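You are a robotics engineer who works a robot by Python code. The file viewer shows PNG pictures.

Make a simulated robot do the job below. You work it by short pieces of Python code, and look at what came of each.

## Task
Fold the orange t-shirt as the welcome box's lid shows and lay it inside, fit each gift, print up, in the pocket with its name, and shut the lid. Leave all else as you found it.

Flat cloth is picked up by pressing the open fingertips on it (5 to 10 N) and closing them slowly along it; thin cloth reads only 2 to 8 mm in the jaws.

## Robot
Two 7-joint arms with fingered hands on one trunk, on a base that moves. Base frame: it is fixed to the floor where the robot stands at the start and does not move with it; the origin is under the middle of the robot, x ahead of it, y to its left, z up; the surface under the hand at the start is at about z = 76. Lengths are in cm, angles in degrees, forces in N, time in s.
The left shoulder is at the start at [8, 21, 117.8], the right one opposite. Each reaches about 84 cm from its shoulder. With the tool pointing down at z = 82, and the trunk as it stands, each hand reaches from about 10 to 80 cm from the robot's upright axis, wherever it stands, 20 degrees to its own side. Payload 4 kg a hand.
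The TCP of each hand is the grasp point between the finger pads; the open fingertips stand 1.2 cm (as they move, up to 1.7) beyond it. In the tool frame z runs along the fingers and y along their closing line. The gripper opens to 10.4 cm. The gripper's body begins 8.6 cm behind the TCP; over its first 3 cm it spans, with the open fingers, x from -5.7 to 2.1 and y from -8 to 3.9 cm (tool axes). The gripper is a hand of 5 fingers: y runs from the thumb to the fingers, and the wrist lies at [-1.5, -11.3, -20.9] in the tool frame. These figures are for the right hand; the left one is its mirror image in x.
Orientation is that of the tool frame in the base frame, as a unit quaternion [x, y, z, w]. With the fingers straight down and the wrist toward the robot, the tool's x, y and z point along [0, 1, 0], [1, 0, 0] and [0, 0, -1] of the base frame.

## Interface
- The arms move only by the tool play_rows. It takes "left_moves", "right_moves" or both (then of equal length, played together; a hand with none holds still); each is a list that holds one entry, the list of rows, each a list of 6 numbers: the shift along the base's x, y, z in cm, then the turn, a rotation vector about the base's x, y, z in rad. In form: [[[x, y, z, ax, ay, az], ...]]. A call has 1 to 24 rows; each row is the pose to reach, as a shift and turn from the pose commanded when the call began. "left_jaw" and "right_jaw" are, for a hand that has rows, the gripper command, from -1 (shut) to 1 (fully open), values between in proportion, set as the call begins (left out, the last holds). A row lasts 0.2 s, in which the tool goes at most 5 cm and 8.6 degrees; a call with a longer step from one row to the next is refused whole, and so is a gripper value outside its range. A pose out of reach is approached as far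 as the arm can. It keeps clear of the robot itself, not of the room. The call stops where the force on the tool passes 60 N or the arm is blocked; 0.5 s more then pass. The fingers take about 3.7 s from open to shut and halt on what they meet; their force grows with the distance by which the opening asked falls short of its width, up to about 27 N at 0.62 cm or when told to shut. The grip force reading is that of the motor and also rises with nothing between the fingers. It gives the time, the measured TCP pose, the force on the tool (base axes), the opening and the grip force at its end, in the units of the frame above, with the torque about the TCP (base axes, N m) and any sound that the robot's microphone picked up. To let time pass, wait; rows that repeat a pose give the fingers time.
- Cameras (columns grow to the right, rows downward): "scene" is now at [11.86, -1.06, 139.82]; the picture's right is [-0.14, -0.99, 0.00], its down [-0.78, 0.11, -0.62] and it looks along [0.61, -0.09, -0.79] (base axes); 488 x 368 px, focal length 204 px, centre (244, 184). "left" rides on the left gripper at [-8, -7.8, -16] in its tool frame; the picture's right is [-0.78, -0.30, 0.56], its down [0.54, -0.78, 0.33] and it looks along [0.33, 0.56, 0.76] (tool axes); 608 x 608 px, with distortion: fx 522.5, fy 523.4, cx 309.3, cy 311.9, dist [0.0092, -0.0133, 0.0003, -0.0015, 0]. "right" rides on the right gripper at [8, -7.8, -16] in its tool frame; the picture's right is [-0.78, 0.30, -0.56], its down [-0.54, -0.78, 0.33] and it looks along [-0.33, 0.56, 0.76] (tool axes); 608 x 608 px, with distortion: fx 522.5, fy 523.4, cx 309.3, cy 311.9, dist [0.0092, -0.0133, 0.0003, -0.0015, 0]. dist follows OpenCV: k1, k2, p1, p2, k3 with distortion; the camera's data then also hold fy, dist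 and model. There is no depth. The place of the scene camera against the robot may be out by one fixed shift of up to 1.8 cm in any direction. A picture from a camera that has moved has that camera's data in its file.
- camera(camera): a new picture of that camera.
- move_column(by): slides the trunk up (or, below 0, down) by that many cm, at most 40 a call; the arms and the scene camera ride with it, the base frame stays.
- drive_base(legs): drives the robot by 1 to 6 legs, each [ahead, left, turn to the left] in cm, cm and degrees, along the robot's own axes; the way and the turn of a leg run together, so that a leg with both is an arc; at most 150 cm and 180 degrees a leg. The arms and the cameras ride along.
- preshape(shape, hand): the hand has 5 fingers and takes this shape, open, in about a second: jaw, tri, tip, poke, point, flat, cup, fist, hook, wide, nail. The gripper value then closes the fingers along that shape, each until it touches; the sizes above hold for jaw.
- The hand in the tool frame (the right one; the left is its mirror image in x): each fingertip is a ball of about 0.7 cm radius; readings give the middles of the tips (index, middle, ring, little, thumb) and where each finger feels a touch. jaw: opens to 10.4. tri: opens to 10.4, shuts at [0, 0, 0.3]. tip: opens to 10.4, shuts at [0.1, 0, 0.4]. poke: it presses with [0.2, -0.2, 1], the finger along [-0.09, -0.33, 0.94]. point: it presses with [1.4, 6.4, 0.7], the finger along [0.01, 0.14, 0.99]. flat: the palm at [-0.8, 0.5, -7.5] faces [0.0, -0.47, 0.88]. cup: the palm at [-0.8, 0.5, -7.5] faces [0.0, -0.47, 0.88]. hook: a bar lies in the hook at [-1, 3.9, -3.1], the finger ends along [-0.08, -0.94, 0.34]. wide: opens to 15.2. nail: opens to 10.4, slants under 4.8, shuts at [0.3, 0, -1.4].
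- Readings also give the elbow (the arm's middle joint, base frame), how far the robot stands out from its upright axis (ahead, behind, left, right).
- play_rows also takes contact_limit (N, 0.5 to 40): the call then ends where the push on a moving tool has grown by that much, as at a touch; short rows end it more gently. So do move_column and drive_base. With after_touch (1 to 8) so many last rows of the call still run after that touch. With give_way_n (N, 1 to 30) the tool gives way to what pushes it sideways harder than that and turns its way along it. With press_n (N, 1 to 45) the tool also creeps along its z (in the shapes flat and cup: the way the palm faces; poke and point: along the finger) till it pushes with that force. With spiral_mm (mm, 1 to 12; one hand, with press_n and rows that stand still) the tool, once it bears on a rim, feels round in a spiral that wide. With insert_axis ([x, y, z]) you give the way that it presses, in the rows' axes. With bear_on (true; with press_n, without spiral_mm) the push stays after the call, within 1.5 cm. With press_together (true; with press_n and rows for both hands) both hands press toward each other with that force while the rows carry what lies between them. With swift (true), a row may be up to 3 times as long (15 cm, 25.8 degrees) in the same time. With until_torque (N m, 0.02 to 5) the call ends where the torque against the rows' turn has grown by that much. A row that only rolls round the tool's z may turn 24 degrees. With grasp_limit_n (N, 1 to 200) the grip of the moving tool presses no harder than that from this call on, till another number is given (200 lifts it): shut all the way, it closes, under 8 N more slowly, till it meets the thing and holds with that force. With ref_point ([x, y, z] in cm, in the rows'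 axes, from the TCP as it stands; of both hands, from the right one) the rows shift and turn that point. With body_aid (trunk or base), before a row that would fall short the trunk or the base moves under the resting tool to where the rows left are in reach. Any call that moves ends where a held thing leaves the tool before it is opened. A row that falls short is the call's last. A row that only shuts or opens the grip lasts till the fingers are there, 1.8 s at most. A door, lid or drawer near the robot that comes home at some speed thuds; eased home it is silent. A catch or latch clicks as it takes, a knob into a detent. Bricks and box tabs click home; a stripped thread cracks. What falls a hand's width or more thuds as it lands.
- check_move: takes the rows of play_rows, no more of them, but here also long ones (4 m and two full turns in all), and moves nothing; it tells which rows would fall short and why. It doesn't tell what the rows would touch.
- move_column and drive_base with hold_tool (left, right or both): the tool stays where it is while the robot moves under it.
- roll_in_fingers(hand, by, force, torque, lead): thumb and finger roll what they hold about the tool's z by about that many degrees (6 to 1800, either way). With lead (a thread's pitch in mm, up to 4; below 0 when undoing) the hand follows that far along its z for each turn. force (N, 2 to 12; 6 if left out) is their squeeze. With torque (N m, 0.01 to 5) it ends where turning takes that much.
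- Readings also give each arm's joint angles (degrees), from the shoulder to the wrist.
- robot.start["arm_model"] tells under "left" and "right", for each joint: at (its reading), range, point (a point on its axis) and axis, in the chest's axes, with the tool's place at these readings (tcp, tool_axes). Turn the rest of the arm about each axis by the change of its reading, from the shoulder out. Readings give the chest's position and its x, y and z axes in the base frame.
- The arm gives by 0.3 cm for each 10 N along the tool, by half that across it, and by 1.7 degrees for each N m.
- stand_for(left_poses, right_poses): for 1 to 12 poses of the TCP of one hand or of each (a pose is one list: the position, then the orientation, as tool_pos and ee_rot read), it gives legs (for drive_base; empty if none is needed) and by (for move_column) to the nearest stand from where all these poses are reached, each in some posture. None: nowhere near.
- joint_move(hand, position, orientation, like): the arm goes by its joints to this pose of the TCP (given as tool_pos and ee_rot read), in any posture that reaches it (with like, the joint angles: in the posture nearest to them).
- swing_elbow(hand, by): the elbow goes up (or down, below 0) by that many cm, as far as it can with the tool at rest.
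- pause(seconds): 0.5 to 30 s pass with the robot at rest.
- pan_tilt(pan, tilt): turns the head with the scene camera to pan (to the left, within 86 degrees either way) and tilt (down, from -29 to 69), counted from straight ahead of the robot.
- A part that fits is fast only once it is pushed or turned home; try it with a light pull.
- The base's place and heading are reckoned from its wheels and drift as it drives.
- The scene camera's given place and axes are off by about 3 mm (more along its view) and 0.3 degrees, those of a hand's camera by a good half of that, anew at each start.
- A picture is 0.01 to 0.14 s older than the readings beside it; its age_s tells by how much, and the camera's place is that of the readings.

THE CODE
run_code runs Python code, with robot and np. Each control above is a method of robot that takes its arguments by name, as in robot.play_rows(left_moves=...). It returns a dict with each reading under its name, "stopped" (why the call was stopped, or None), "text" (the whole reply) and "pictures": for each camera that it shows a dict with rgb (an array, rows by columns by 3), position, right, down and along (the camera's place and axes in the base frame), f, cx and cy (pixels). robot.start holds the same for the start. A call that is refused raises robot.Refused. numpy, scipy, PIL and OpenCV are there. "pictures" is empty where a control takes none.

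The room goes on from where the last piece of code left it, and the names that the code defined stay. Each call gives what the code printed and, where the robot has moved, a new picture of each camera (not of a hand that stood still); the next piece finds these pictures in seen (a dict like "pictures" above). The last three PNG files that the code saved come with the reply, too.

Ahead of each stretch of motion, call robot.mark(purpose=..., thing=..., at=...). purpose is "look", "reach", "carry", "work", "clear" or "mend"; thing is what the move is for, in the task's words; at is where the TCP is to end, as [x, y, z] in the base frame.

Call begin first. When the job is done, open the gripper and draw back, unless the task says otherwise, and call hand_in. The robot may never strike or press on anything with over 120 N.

Request:
begin()

```text
The code runs in /workdir/runs/start0.
t: 0.0
left_tool_pos: [46.38, 19.84, 93.7]
left_ee_rot: [0.707, 0.707, -0.001, 0.0]
left_ft_force: [0.0, 0.0, 0.0]
left_torque: [0.0, 0.0, 0.0]
left_gripper_width: 10.36
left_finger_force: 0.2
left_shape: jaw
left_fingertips: [[-0.58, 5.84, 0.29], [1.04, 5.95, 0.46], [2.81, 5.97, 0.02], [4.31, 5.73, -1.87], [0.05, -5.85, 0.15]]
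left_joint angles: [52.1, 43.5, -64.5, 119.0, 27.6, -97.7, 32.6]
left_elbow: [18.9, 37.9, 95.4]
right_tool_pos: [43.08, -15.24, 95.45]
right_ee_rot: [0.707, 0.707, -0.001, 0.0]
right_ft_force: [0.0, 0.0, 0.0]
right_torque: [0.0, 0.0, 0.0]
right_gripper_width: 10.36
right_finger_force: 0.1
right_shape: jaw
right_fingertips: [[0.62, 5.8, 0.31], [-1.19, 5.94, 0.44], [-2.79, 5.9, 0.02], [-4.22, 5.71, -1.9], [0.03, -5.85, 0.19]]
right_joint angles: [-65.0, 47.0, 66.8, 125.5, -36.8, -98.4, -30.6]
right_elbow: [15.4, -0.8, 96.8]
trunk travel left (down, up): [-55.3, 28.7]
robot x, y, heading: [-0.39, -0.15, -0.1]
stands out: [54.0, 27.0, 45.0, 30.0]
chest position: [0.25, 0.1, 117.77]
chest axes: [[1.0, 0.0, -0.0021], [0.0, 1.0, -0.0009], [0.0021, 0.0009, 1.0]]
head pan, tilt: [-7.9, 51.7]
at 0 s; pictures: scene, right, left
```

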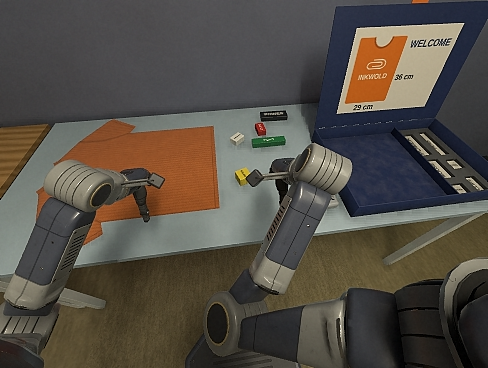

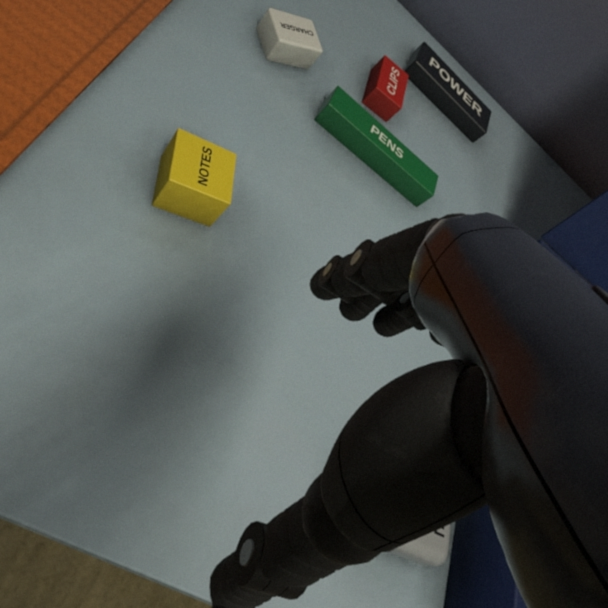

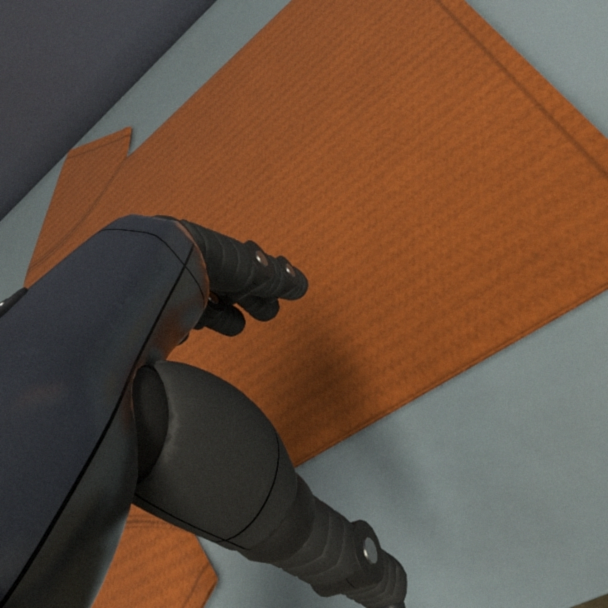

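```python
from PIL import Image
import cv2, os
print(robot.start.keys())
for k,v in robot.start['pictures'].items():
    print(k,{a:(b if a!='rgb' else b.shape) for a,b in v.items()})
print(robot.start['arm_model'])
def save(im,name,scale=1,crop=None):
    a=im['rgb'] if isinstance(im,dict) else im
    if crop: a=a[crop[1]:crop[3],crop[0]:crop[2]]
    a=cv2.resize(np.ascontiguousarray(a),None,fx=scale,fy=scale,interpolation=cv2.INTER_CUBIC)
    Image.fromarray(a).save(name)
S0=robot.start['pictures']
save(S0['scene'],'a.png',3)
save(S0['scene'],'b.png',5,(300,0,488,230))
print(os.getcwd(), os.listdir('.'))
```

```text
dict_keys(['stopped', 'text', 't', 'left_tool_pos', 'left_ee_rot', 'left_ft_force', 'left_torque', 'left_gripper_width', 'left_finger_force', 'left_shape', 'left_fingertips', 'left_joint angles', 'left_elbow', 'right_tool_pos', 'right_ee_rot', 'right_ft_force', 'right_torque', 'right_gripper_width', 'right_finger_force', 'right_shape', 'right_fingertips', 'right_joint angles', 'right_elbow', 'trunk travel left (down, up)', 'robot x, y, heading', 'stands out', 'chest position', 'chest axes', 'head pan, tilt', 'pictures', 'arm_model'])
scene {'position': array([ 11.86,  -1.06, 139.82]), 'right': array([-0.1368, -0.9906,  0.0012]), 'down': array([-0.7791,  0.1068, -0.6177]), 'along': array([ 0.6117, -0.0854, -0.7864]), 'f': 204.3, 'cx': 244.0, 'cy': 184.0, 'age_s': 0.027, 'rgb': (368, 488, 3)}
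right {'position': array([ 35.34,  -7.18, 111.53]), 'right': array([ 0.2983, -0.7744,  0.558 ]), 'down': array([-0.7761, -0.5371, -0.3305]), 'along': array([ 0.5556, -0.3344, -0.7612]), 'f': 522.5, 'cx': 309.3, 'cy': 311.9, 'fy': 523.4, 'dist': array([ 0.0092, -0.0133,  0.0003, -0.0015,  0.    ]), 'model': 'radial', 'age_s': 0.05, 'rgb': (608, 608, 3)}
left {'position': array([ 38.71,  11.81, 109.75]), 'right': array([-0.2958, -0.7772, -0.5554]), 'down': array([-0.7781,  0.5333, -0.3319]), 'along': array([ 0.5541,  0.334 , -0.7625]), 'f': 522.5, 'cx': 309.3, 'cy': 311.9, 'fy': 523.4, 'dist': array([ 0.0092, -0.0133,  0.0003, -0.0015,  0.    ]), 'model': 'radial', 'age_s': 0.047, 'rgb': (608, 608, 3)}
{'left': {'at': [52.1, 43.53, -64.54, 119.02, 27.57, -97.74, 32.58], 'range': [[-107.0, 107.0], [-66.0, 124.0], [-147.0, 147.0], [2.0, 147.0], [-164.0, 164.0], [-115.0, 115.0], [-172.0, 172.0]], 'point': [[7.74, 20.89, 7.04], [7.75, 20.9, 0.04], [11.58, 25.79, -6.47], [18.69, 37.84, -22.26], [22.67, 32.06, -15.42], [34.58, 21.16, -2.94], [38.81, 21.16, -8.52]], 'axis': [[-0.0021, -0.0009, 1.0], [0.789, -0.6143, 0.0011], [-0.4246, -0.544, 0.7237], [-0.0617, -0.7801, -0.6226], [-0.5839, 0.5342, -0.6113], [-0.4293, -0.8423, -0.3259], [-0.604, -0.0004, 0.797]], 'slides': [False, False, False, False, False, False, False], 'tcp': [45.99, 19.67, -23.84], 'tool_axes': [[0.0003, 1.0, 0.0008], [1.0, -0.0003, 0.0028], [0.0028, 0.0008, -1.0]]}, 'right': {'at': [-65.04, 47.03, 66.82, 125.5, -36.8, -98.42, -30.62], 'range': [[-107.0, 107.0], [-66.0, 124.0], [-147.0, 147.0], [2.0, 147.0], [-164.0, 164.0], [-115.0, 115.0], [-172.0, 172.0]], 'point': [[7.74, -21.11, 7.01], [7.75, -21.1, 0.01], [10.55, -15.13, -6.12], [15.17, -0.9, -20.99], [19.23, -6.64, -14.16], [31.26, -16.92, -1.28], [35.5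, -16.92, -6.86]], 'axis': [[0.0021, 0.0009, -1.0], [0.9066, -0.4221, 0.0015], [0.3102, 0.6639, -0.6804], [0.0937, -0.7336, -0.6731], [0.59, -0.5036, 0.6311], [-0.4054, -0.8607, -0.3079], [0.6044, 0.0004, -0.7967]], 'slides': [False, False, False, False, False, False, False], 'tcp': [42.68, -15.41, -22.17], 'tool_axes': [[-0.0004, 1.0, 0.0001], [1.0, 0.0004, 0.0032], [0.0032, 0.0001, -1.0]]}}
/workdir/runs/start0 ['now.json', '.link', '.new', 'a.png', '.mark', '.shown', 'printed.txt', 'pics', 'b.png']
at 0 s; pictures: a.png, b.png
```

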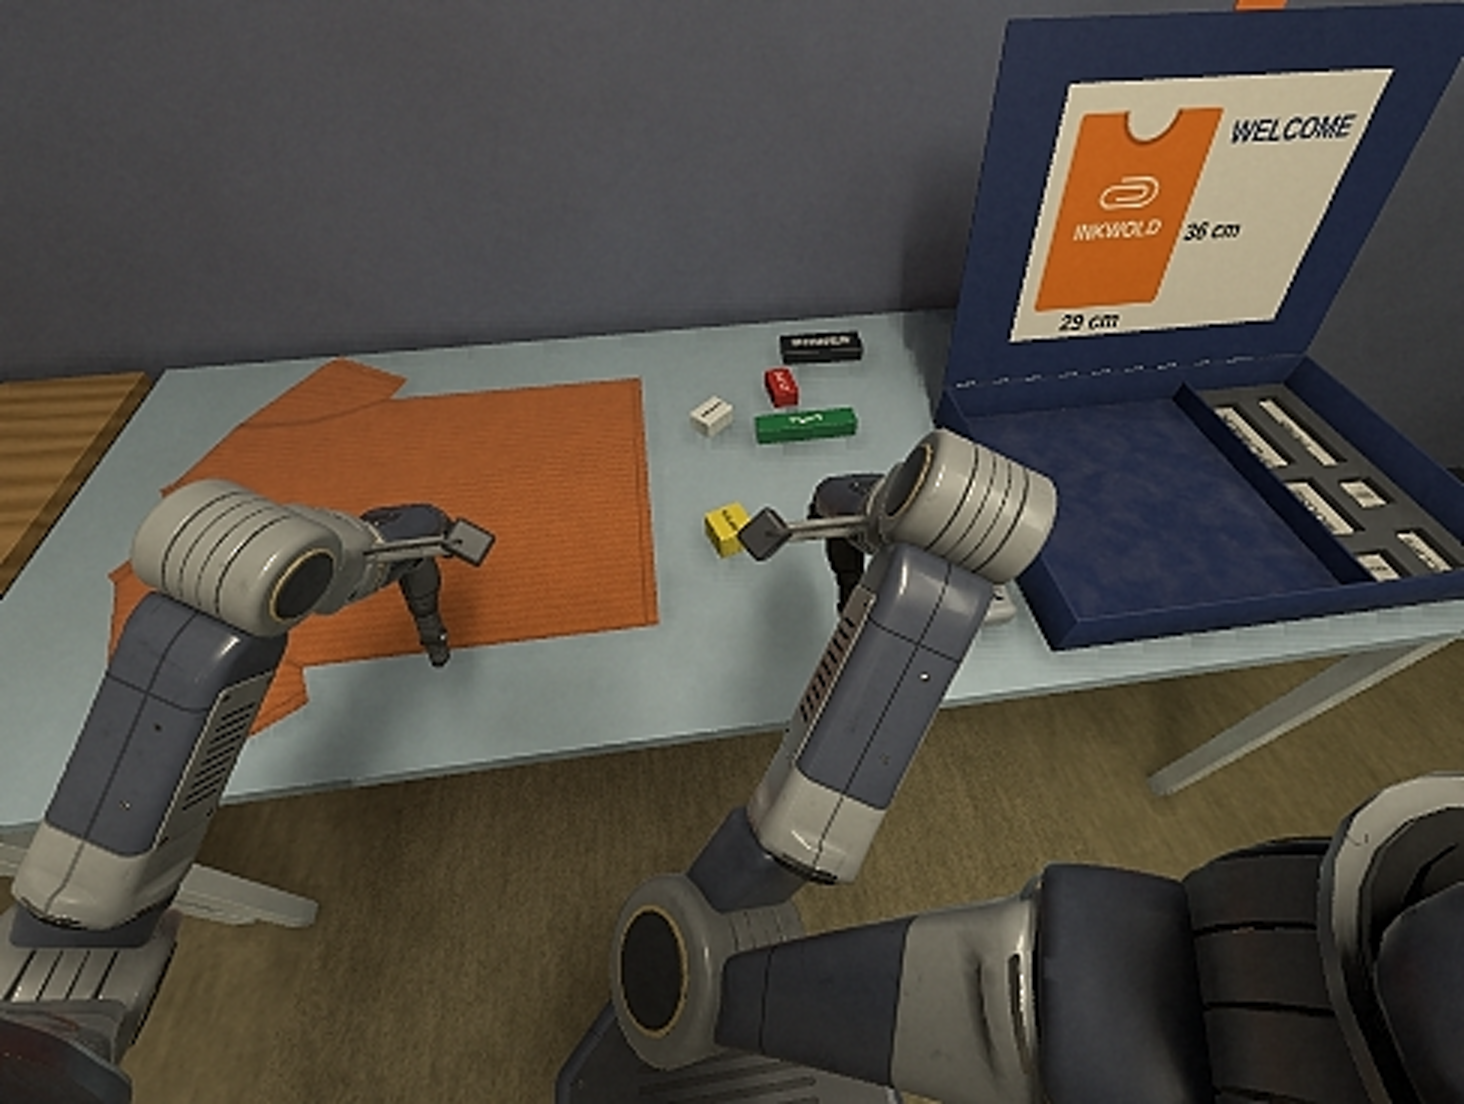

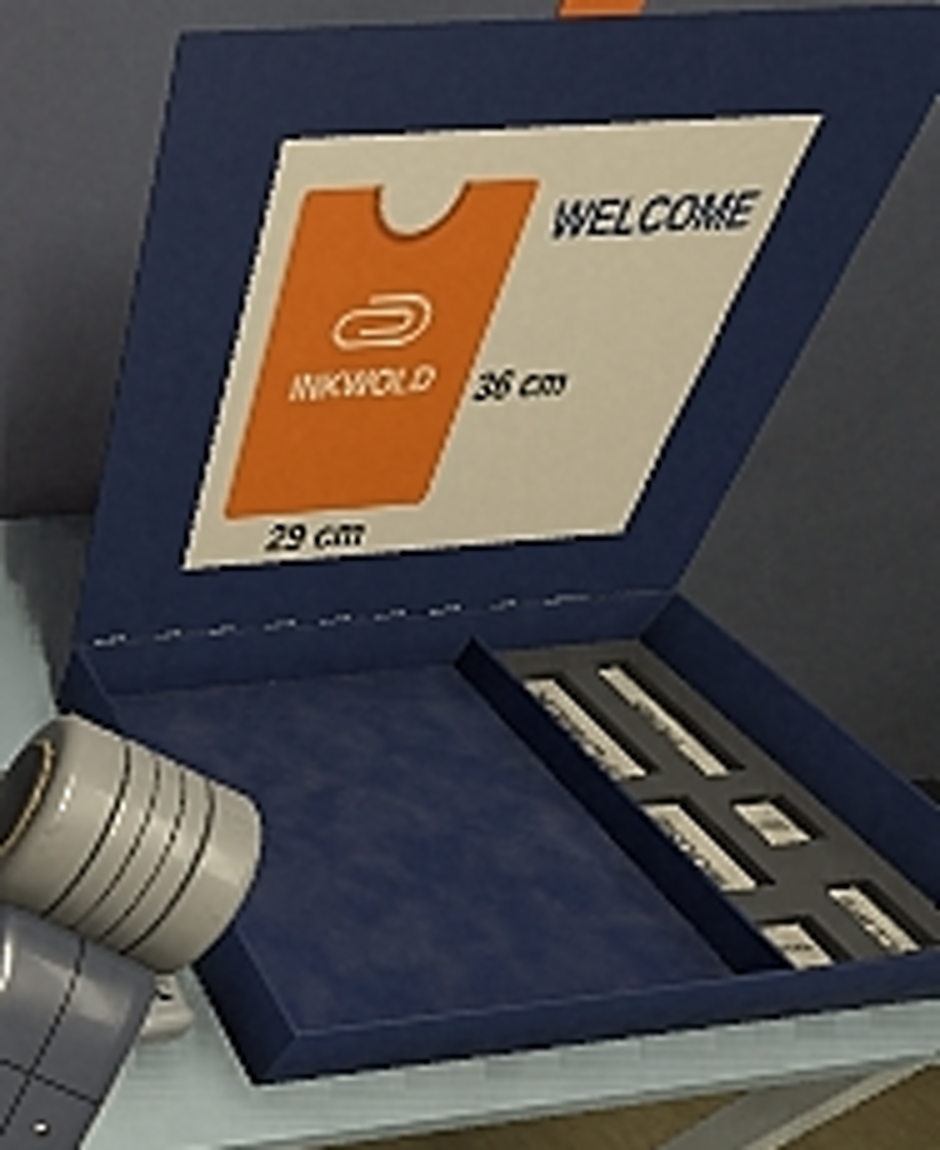

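```python
from scipy.spatial.transform import Rotation as Rot
def Kd(c):
    K=np.array([[c['f'],0,c['cx']],[0,c.get('fy',c['f']),c['cy']],[0,0,1.]])
    return K,np.array(c.get('dist',np.zeros(5)),float)
def ray(c,u,v):
    K,d=Kd(c)
    p=cv2.undistortPoints(np.array([[[u,v]]],float),K,d)[0,0]
    r=p[0]*np.array(c['right'])+p[1]*np.array(c['down'])+np.array(c['along'])
    return r/np.linalg.norm(r)
def hit(c,u,v,z=76):
    r=ray(c,u,v);p=np.array(c['position'])
    return p+r*(z-p[2])/r[2]
def proj(c,P):
    P=np.atleast_2d(np.array(P,float))-np.array(c['position'])
    Q=np.stack([P@np.array(c['right']),P@np.array(c['down']),P@np.array(c['along'])],-1)
    K,d=Kd(c)
    z=np.where(Q[:,2]>1e-3,Q[:,2],np.nan)
    x=Q[:,0]/z;y=Q[:,1]/z
    r2=x*x+y*y
    k=1+d[0]*r2+d[1]*r2*r2+d[4]*r2**3
    xd=x*k+2*d[2]*x*y+d[3]*(r2+2*x*x); yd=y*k+d[2]*(r2+2*y*y)+2*d[3]*x*y
    bad=r2>2.5 if np.any(d) else r2>1e9
    uv=np.stack([K[0,0]*xd+K[0,2],K[1,1]*yd+K[1,2]],-1); uv[bad]=np.nan
    return uv
def tri(obs):
    A=np.zeros((3,3));b=np.zeros(3)
    for c,u,v in obs:
        r=ray(c,u,v);M=np.eye(3)-np.outer(r,r);A+=M;b+=M@np.array(c['position'])
    P=np.linalg.solve(A,b)
    return P,[np.linalg.norm(np.cross(P-np.array(c['position']),ray(c,u,v))) for c,u,v in obs]
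def ortho(c,xr,yr,z=76,s=8,name=None,grid=10,gain=1.0):
    # up = +x, left=+y
    xs=np.arange(xr[1],xr[0],-1/s);ys=np.arange(yr[1],yr[0],-1/s)
    X,Y=np.meshgrid(xs,ys,indexing='ij')
    uv=proj(c,np.stack([X.ravel(),Y.ravel(),np.full(X.size,z)],-1))
    uv=np.nan_to_num(uv,nan=-10).astype(np.float32)
    im=cv2.remap(np.ascontiguousarray(c['rgb']),uv[:,0].reshape(X.shape),uv[:,1].reshape(X.shape),cv2.INTER_CUBIC)
    if gain!=1: im=np.clip(255*(im/255.)**(1/gain),0,255).astype(np.uint8)
    if grid:
        ov=im.copy()
        for x in range(int(np.ceil(xr[0]/grid))*grid,int(xr[1])+1,grid):
            r=int(round((xr[1]-x)*s));cv2.line(ov,(0,r),(im.shape[1],r),(255,255,0),1)
        for y in range(int(np.ceil(yr[0]/grid))*grid,int(yr[1])+1,grid):
            q=int(round((yr[1]-y)*s));cv2.line(ov,(q,0),(q,im.shape[0]),(255,255,0),1)
        im=cv2.addWeighted(im,0.7,ov,0.3,0)
        for x in range(int(np.ceil(xr[0]/grid))*grid,int(xr[1])+1,grid):
            r=int(round((xr[1]-x)*s));cv2.putText(im,str(x),(2,r-2),0,0.45,(255,255,255),1)
        for y in range(int(np.ceil(yr[0]/grid))*grid,int(yr[1])+1,grid):
            q=int(round((yr[1]-y)*s));cv2.putText(im,str(y),(q+2,12),0,0.45,(255,255,255),1)
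    if name: Image.fromarray(im).save(name)
    return im
np.set_printoptions(precision=2,suppress=True,linewidth=150)
ortho(S0['scene'],(20,125),(-110,85),name='a.png',s=8)
ortho(S0['left'],(20,125),(-20,85),name='b.png',s=8)
ortho(S0['right'],(20,125),(-60,20),name='c.png',s=8)
```

```text
at 0 s; pictures: a.png, b.png, c.png
```

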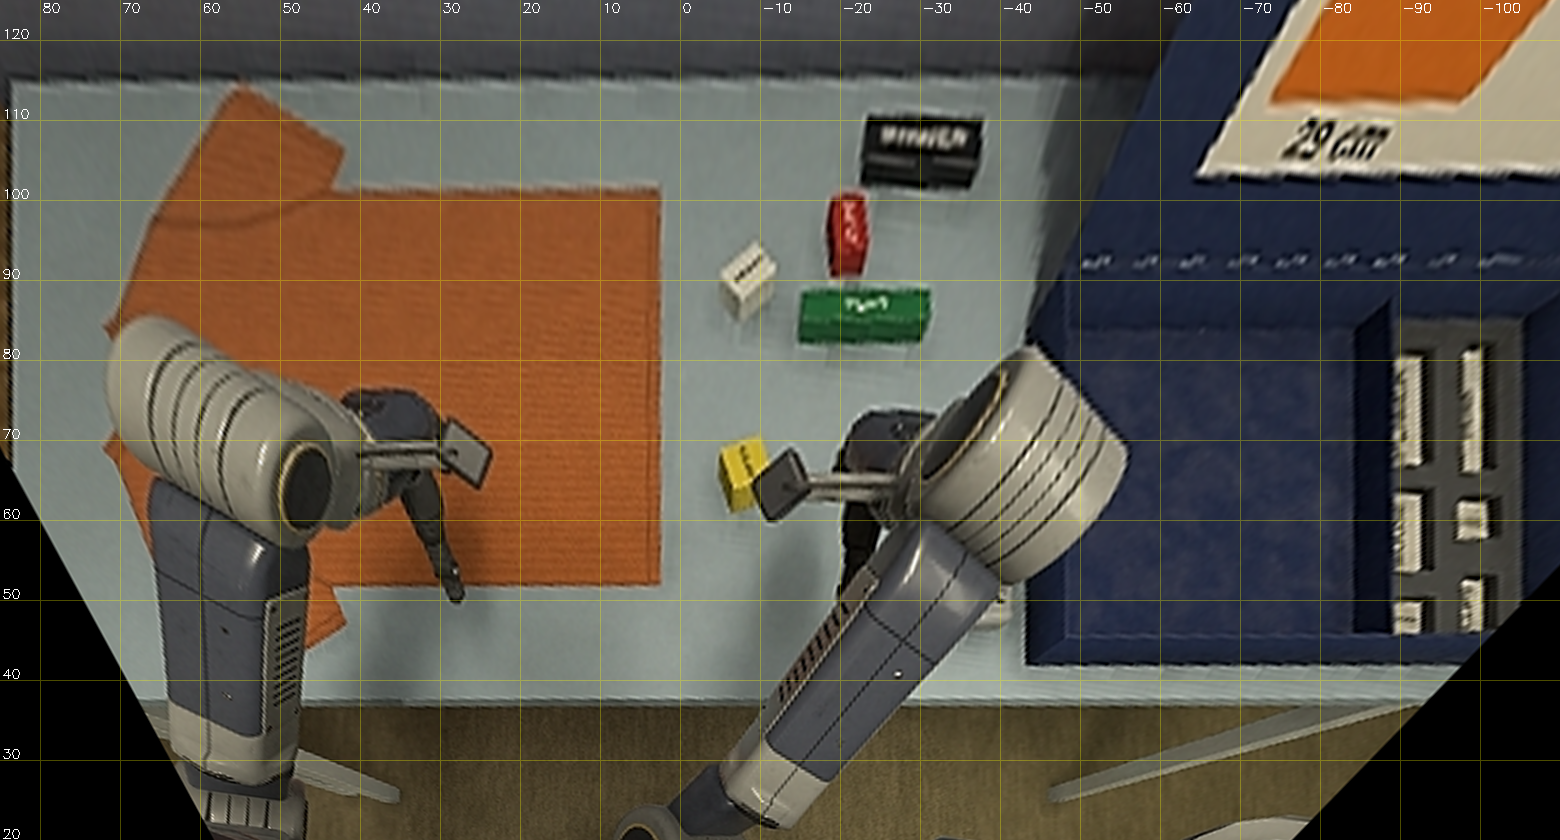

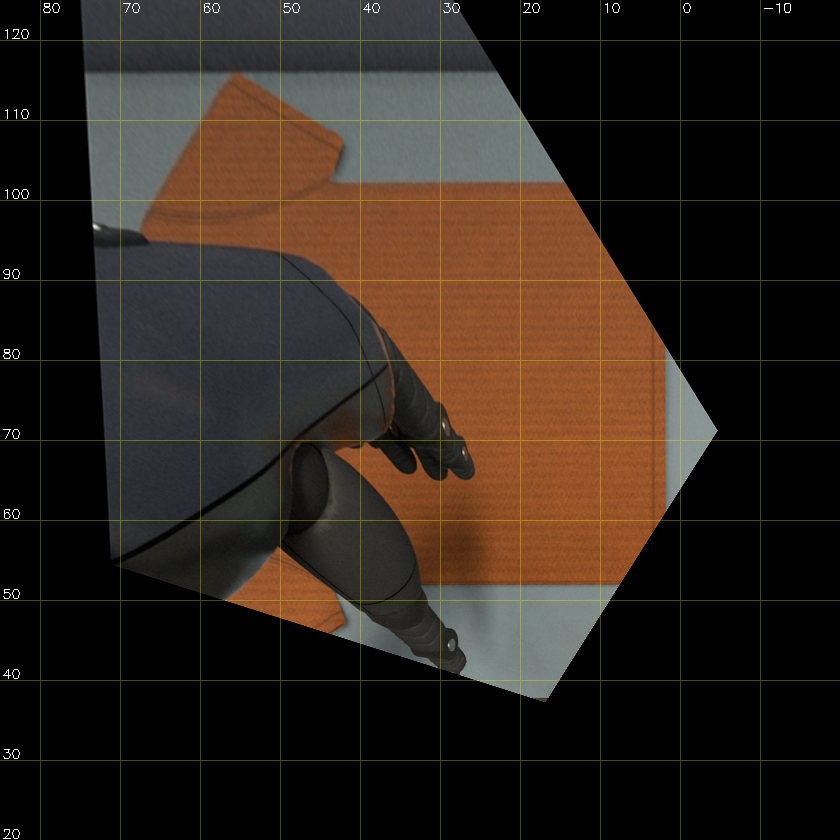

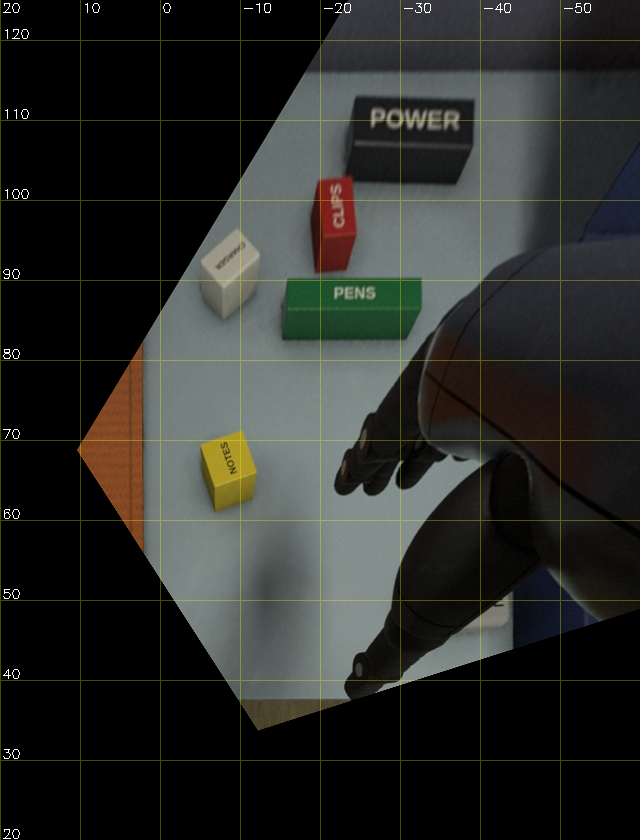

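```python
c=S0['scene']
for p in [(315,910),(180,890),(1155,785),(1464,640)]:
    print(p,hit(c,p[0]/3,p[1]/3,2))
for z in (20,30,40): print(z,hit(c,600/3,1015/3,z),hit(c,560/3,1080/3,z),hit(c,870/3,1085/3,z))
robot.mark(purpose="look",thing="table edge and base",at=[46.4,19.8,93.7])
r=robot.pan_tilt(pan=15,tilt=69)
print(r['text'])
S1=robot.camera(camera='scene')
print(S1.keys())
save(S1['pictures']['scene'],'a.png',3)
```

```text
(315, 910) [41.84 77.09  2.  ]
(180, 890) [ 49.15 104.7    2.  ]
(1155, 785) [ 41.72 -99.45   2.  ]
(1464, 640) [  64.94 -198.75    2.  ]
20 [16.89 18.89 20.  ] [ 9.94 24.8  20.  ] [  3.11 -20.58  20.  ]
30 [16.47 17.22 30.  ] [10.1  22.64 30.  ] [  3.84 -18.95  30.  ]
40 [16.05 15.56 40.  ] [10.26 20.48 40.  ] [  4.57 -17.32  40.  ]
t: 1.3
left_tool_pos: [46.37, 19.84, 93.73]
left_ee_rot: [0.707, 0.707, -0.001, 0.0]
left_ft_force: [-0.4, 0.2, -0.3]
left_torque: [-0.02, -0.09, -0.04]
left_gripper_width: 10.36
left_finger_force: 0.0
left_shape: jaw
left_fingertips: [[-0.58, 5.84, 0.29], [1.04, 5.95, 0.46], [2.81, 5.97, 0.02], [4.31, 5.73, -1.87], [0.05, -5.85, 0.15]]
left_joint angles: [52.1, 43.6, -64.4, 119.0, 27.7, -97.8, 32.6]
left_elbow: [18.9, 37.9, 95.5]
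right_tool_pos: [43.07, -15.24, 95.41]
right_ee_rot: [0.707, 0.707, -0.001, 0.0]
right_ft_force: [0.1, 0.3, 0.0]
right_torque: [-0.08, 0.01, -0.03]
right_gripper_width: 10.36
right_finger_force: 0.1
right_shape: jaw
right_fingertips: [[0.62, 5.8, 0.31], [-1.19, 5.94, 0.44], [-2.79, 5.9, 0.02], [-4.22, 5.71, -1.9], [0.03, -5.85, 0.19]]
right_joint angles: [-65.1, 47.0, 66.8, 125.5, -36.8, -98.4, -30.6]
right_elbow: [15.3, -0.8, 96.7]
trunk travel left (down, up): [-55.3, 28.7]
robot x, y, heading: [-0.39, -0.15, -0.1]
stands out: [54.0, 27.0, 45.0, 30.0]
chest position: [0.24, 0.11, 117.77]
chest axes: [[1.0, 0.0, -0.0021], [0.0, 1.0, -0.0009], [0.0021, 0.0009, 1.0]]
head pan, tilt: [15.0, 68.7]
dict_keys(['stopped', 'text', 'taken', 'pictures'])
at 1 s; pictures: scene, a.png
```

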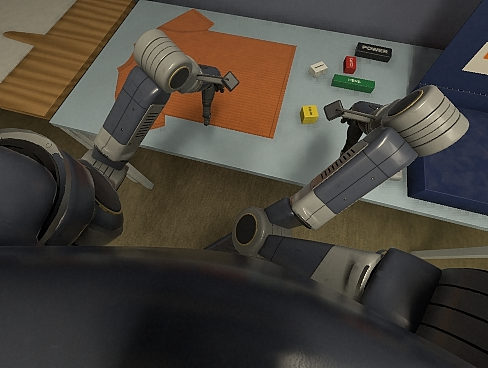

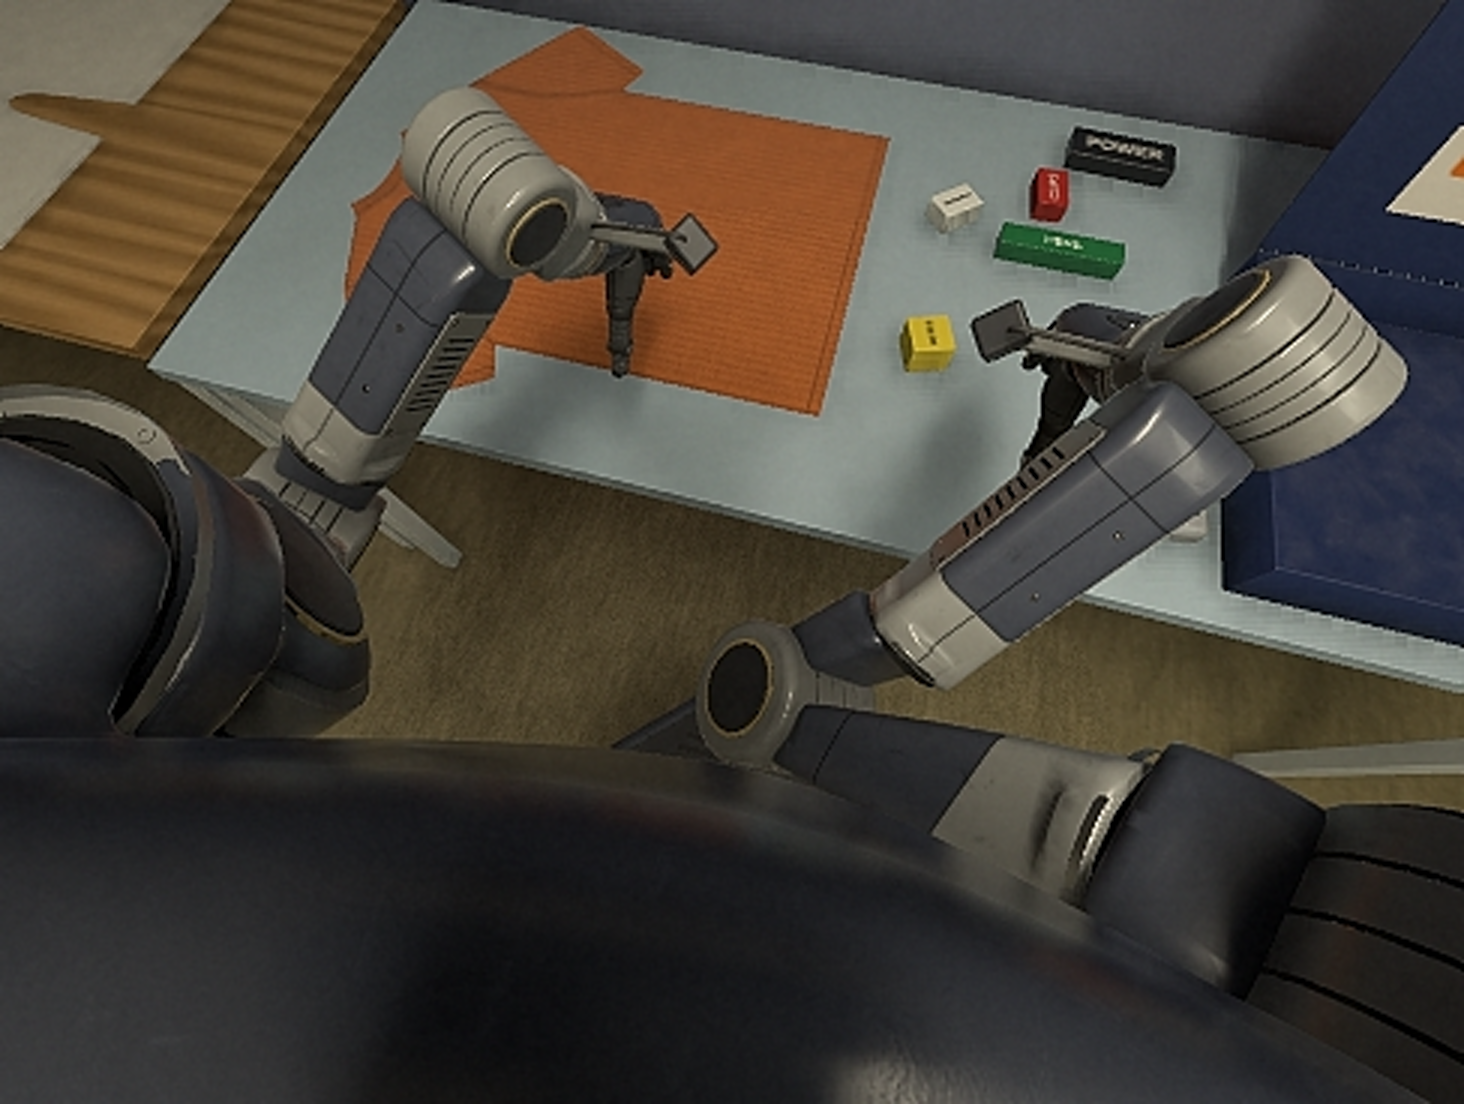

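```python
c1=S1['pictures']['scene']; print({k:v for k,v in c1.items() if k!='rgb'})
ortho(c1,(20,125),(-70,110),name='a.png',s=8)
R0=np.array([[0,1,0],[1,0,0],[0,0,-1.]]).T
def ori(yaw=0,pitch=0,roll=0):
    # yaw about base z; pitch>0 tips fingers forward (along tool +y); roll about tool y
    return Rot.from_euler('z',yaw,degrees=True)*Rot.from_euler('y',-pitch,degrees=True)*Rot.from_euler('x',roll,degrees=True)*Rot.from_matrix(R0)
def pose(p,R): return list(map(float,p))+list(map(float,R.as_quat()))
print(ori(0,20).apply([0,0,1]))
for pit in (0,10,20):
    try:
        r=robot.stand_for(left_poses=[pose([109,50,77],ori(0,pit))],right_poses=[pose([99,6,77],ori(0,pit))]); print(pit,r['text'])
        r=robot.stand_for(right_poses=[pose([104,-29,78],ori(0,pit))]); print(pit,r['text'])
    except Exception as e: print(e)
```

```text
{'position': array([  9.33,   1.74, 137.6 ]), 'right': array([ 0.26, -0.97,  0.  ]), 'down': array([-0.9 , -0.24, -0.36]), 'along': array([ 0.35,  0.09, -0.93]), 'f': 204.3, 'cx': 244.0, 'cy': 184.0, 'age_s': 0.028}
[ 0.34  0.   -0.94]
0 legs: [[37.5, 22.5, 0.0], [0.0, 0.0, -15.0]]
by: -20.0
0 legs: [[37.5, -7.5, 0.0]]
by: -10.0
10 legs: [[37.5, 22.5, 0.0], [0.0, 0.0, -15.0]]
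by: -10.0
10 legs: [[37.5, 0.0, 0.0]]
by: -10.0
20 legs: [[37.5, 22.5, 0.0]]
by: -20.0
20 legs: [[37.5, -7.5, 0.0]]
by: 0.0
at 1 s; pictures: scene, a.png
```

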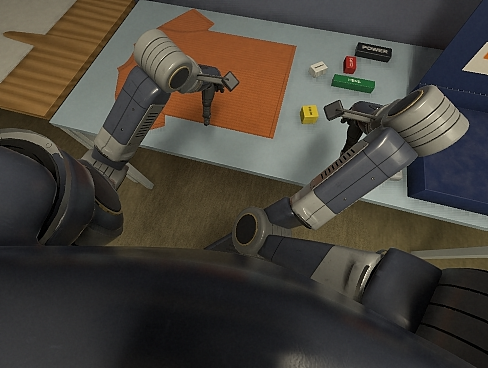

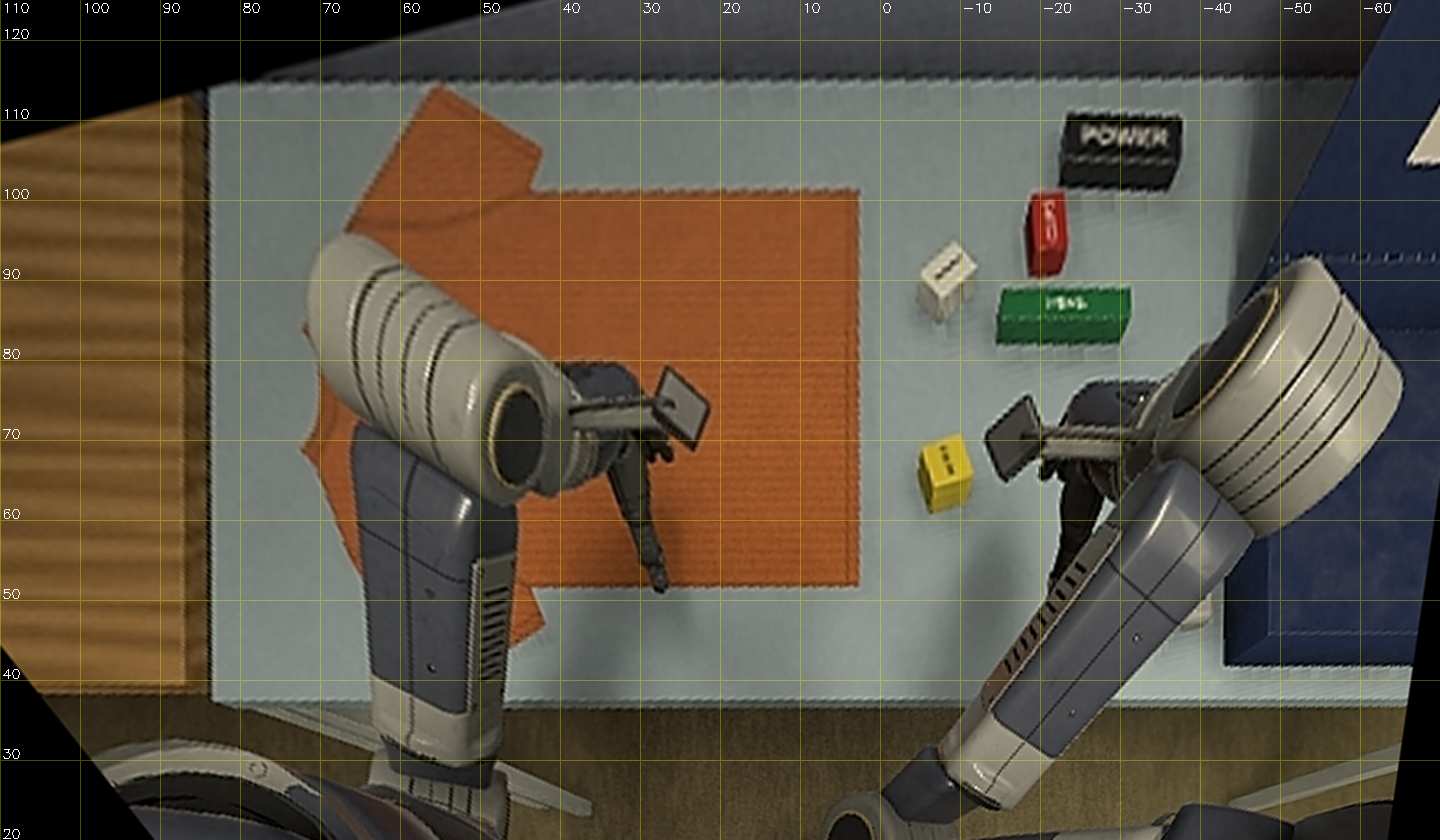

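```python
AM=robot.start['arm_model']
from scipy.optimize import least_squares
def fk(hand,q,full=False):
    m=AM[hand];R=np.eye(3);t=np.zeros(3);pts=[]
    for i in range(7):
        a=np.array(m['axis'][i]);a=a/np.linalg.norm(a);p=np.array(m['point'][i])
        pts.append(R@p+t)
        Ri=Rot.from_rotvec(a*np.radians(q[i]-m['at'][i])).as_matrix()
        t=R@(p-Ri@p)+t;R=R@Ri
    P=R@np.array(m['tcp'])+t;O=R@np.array(m['tool_axes']).T
    return (P,O,np.array(pts)) if full else (P,O)
def ik(hand,p,R,stand,q0=None,w=0.003):
    # stand=(x,y,heading,chest z)
    B=Rot.from_euler('z',stand[2],degrees=True).as_matrix();o=np.array([stand[0]+0.6,stand[1]+0.2,stand[3]])
    pl=B.T@(np.array(p,float)-o);Rl=B.T@R.as_matrix()
    rg=np.array(AM[hand]['range']);lo=rg[:,0]+3;hi=rg[:,1]-3
    if q0 is None:q0=np.array([52,43,-64,119,28,-98,33.])
    q0=np.clip(q0,lo+.1,hi-.1)
    def f(q):
        P,O=fk(hand,q);return np.r_[P-pl,30*Rot.from_matrix(O@Rl.T).as_rotvec(),w*(q-q0)]
    s=least_squares(f,q0,bounds=(lo,hi),max_nfev=60)
    P,O,pts=fk(hand,s.x,True)
    return s.x,np.linalg.norm(s.fun[:6]),B@pts[3]+o
print(fk('right',[52.1,43.5,-64.5,119,27.6,-97.7,32.6]))
for h,p,R,st in [('left',[45,52,77],ori(),(5,29,0,117.8)),('left',[30,52,80],ori(),(5,29,0,117.8)),('left',[30,52,80],ori(),(0,29,0,117.8)),('left',[66,52,79],ori(0,-25),(0,29,0,117.8)),('right',[55,6,77],ori(),(0,29,0,117.8)),('right',[40,6,79],ori(),(0,29,0,117.8)),('right',[56,6,79],ori(0,-25),(0,29,0,117.8)),
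   ('left',[94,52,77],ori(),(22,29,0,117.8)),('right',[84,6,77],ori(),(22,29,0,117.8)),('left',[58,52,79],ori(0,25),(22,29,0,117.8))]:
    print(h,p,st,*ik(h,p,R,st))
save(S0['left'],'a.png',3,(0,100,300,330))
ortho(S0['left'],(40,120),(-5,75),name='b.png',s=14,z=76.3,grid=5)
```

```text
(array([ 46.  , -19.83, -23.87]), array([[ 0.,  1.,  0.],
       [ 1., -0.,  0.],
       [ 0.,  0., -1.]]))
left [45, 52, 77] (5, 29, 0, 117.8) [ 48.92 -14.69 -32.58 115.49   4.15 -68.03 -19.99] 0.004371574985799966 [ 6.53 43.87 89.23]
left [30, 52, 80] (5, 29, 0, 117.8) [ 104.     71.12 -144.    137.64    4.95  -55.6    64.7 ] 3.457581025307301 [  5.25  77.87 109.68]
left [30, 52, 80] (0, 29, 0, 117.8) [ 104.     64.66 -144.    133.31   -0.56  -55.49   64.26] 0.0665254360984287 [  0.52  76.81 106.47]
left [66, 52, 79] (0, 29, 0, 117.8) [ 11.79  67.99 -50.23  20.95  45.12 -70.19   4.56] 0.012660279234691312 [ 34.83  57.2  105.48]
right [55, 6, 77] (0, 29, 0, 117.8) [ 54.96  33.47 -72.68  87.25  19.27 -62.37  21.35] 0.0014645149319191823 [16.05 -6.12 92.45]
right [40, 6, 79] (0, 29, 0, 117.8) [ 50.77 -12.9  -34.9  118.37   4.01 -72.56 -18.9 ] 0.0044052811738747345 [ 2.27 13.83 88.93]
right [56, 6, 79] (0, 29, 0, 117.8) [ 33.19  51.85 -59.36  64.14  39.11 -83.93  17.85] 0.002875287970413891 [26.66 -5.9  98.5 ]
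left [94, 52, 77] (22, 29, 0, 117.8) [ 19.22  58.53 -56.5   34.83  37.92 -44.59  13.61] 0.007217810635741404 [ 53.46  59.92 101.3 ]
right [84, 6, 77] (22, 29, 0, 117.8) [ 40.    43.73 -65.2   69.95  25.63 -56.7   22.35] 0.002253872567226811 [44.65 -6.22 95.56]
left [58, 52, 79] (22, 29, 0, 117.8) [ 11.84 -40.18   3.93 120.46  38.39 -23.41 -40.8 ] 0.010321103092690718 [ 9.99 45.7  96.16]
at 1 s; pictures: a.png, b.png
```

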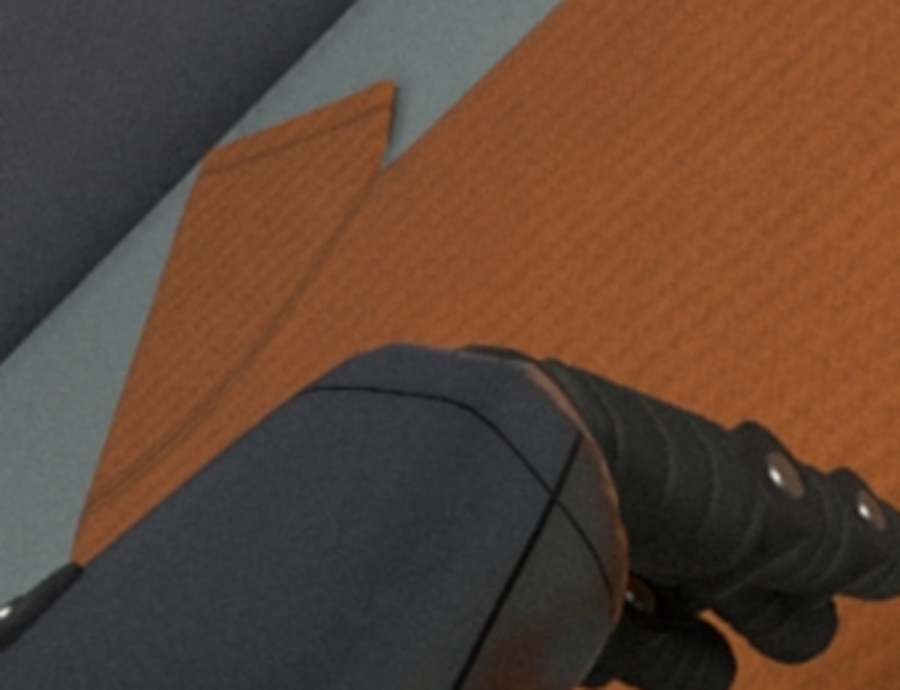

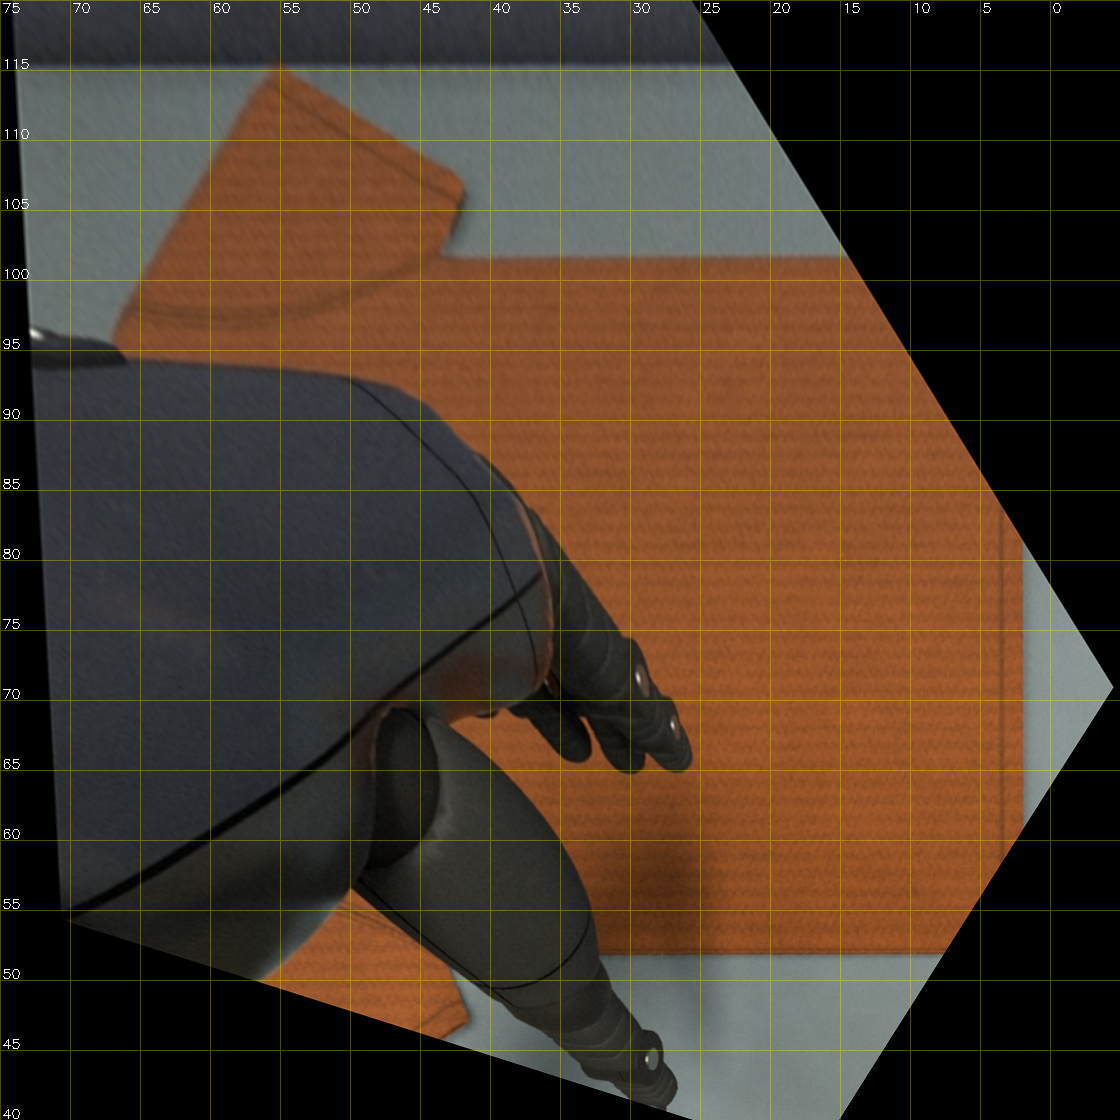

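```python
ST={}
def upd(r,show=True):
    ST.update({k:v for k,v in r.items() if k not in('pictures','text')})
    if show:
        print('t',r.get('t'),'stopped:',r.get('stopped'),'base',r.get('robot x, y, heading'),'chest z',r.get('chest position',[0,0,0])[2])
        for h in('left','right'):
            if h+'_tool_pos' in r:
                print(' ',h,np.array(r[h+'_tool_pos']),'q',np.array(r[h+'_ee_rot']),'F',r[h+'_ft_force'],'w',r[h+'_gripper_width'],'gf',r[h+'_finger_force'],'elb',r[h+'_elbow'],'J',np.round(r[h+'_joint angles']).astype(int))
        known=('t:','left_tool','left_ee','left_ft','left_torque','left_gripper','left_finger_f','left_shape','left_fingertips','left_joint','left_elbow','right_tool','right_ee','right_ft','right_torque','right_gripper','right_finger_f','right_shape','right_fingertips','right_joint','right_elbow','trunk travel','robot x','stands out','chest ','head pan')
        for l in r['text'].split('\n'):
            if not l.startswith(known): print('  >',l)
    return r
def cam(n): return robot.camera(camera=n)['pictures'][n]
robot.mark(purpose="reach",thing="orange t-shirt, near sleeve and hem corner",at=[46.4,48.8,93.7])
upd(robot.drive_base(legs=[[0,29,0]]))
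upd(robot.pan_tilt(pan=0,tilt=52),False)
c=cam('scene');cl=cam('left');cr=cam('right')
ortho(c,(25,125),(-30,90),name='a.png',s=10,z=76.3)
ortho(cl,(25,125),(10,100),name='b.png',s=10,z=76.3)
ortho(cr,(25,125),(-50,40),name='c.png',s=10,z=76.3)
```

```text
t 3.7 stopped: None base [-0.14, 27.77, -0.2] chest z 117.77
  left [46.42 47.47 93.71] q [ 0.71  0.71 -0.    0.  ] F [1.7, -0.2, -1.7] w 10.36 gf 0.1 elb [19.0, 65.6, 95.5] J [ 52  44 -64 119  28 -98  33]
  right [43.   12.41 95.42] q [ 0.71  0.71 -0.    0.  ] F [2.0, -2.2, 2.0] w 10.36 gf 0.1 elb [15.3, 26.8, 96.7] J [-65  47  67 126 -37 -98 -30]
at 5 s; pictures: scene, right, left, a.png, b.png, c.png
```

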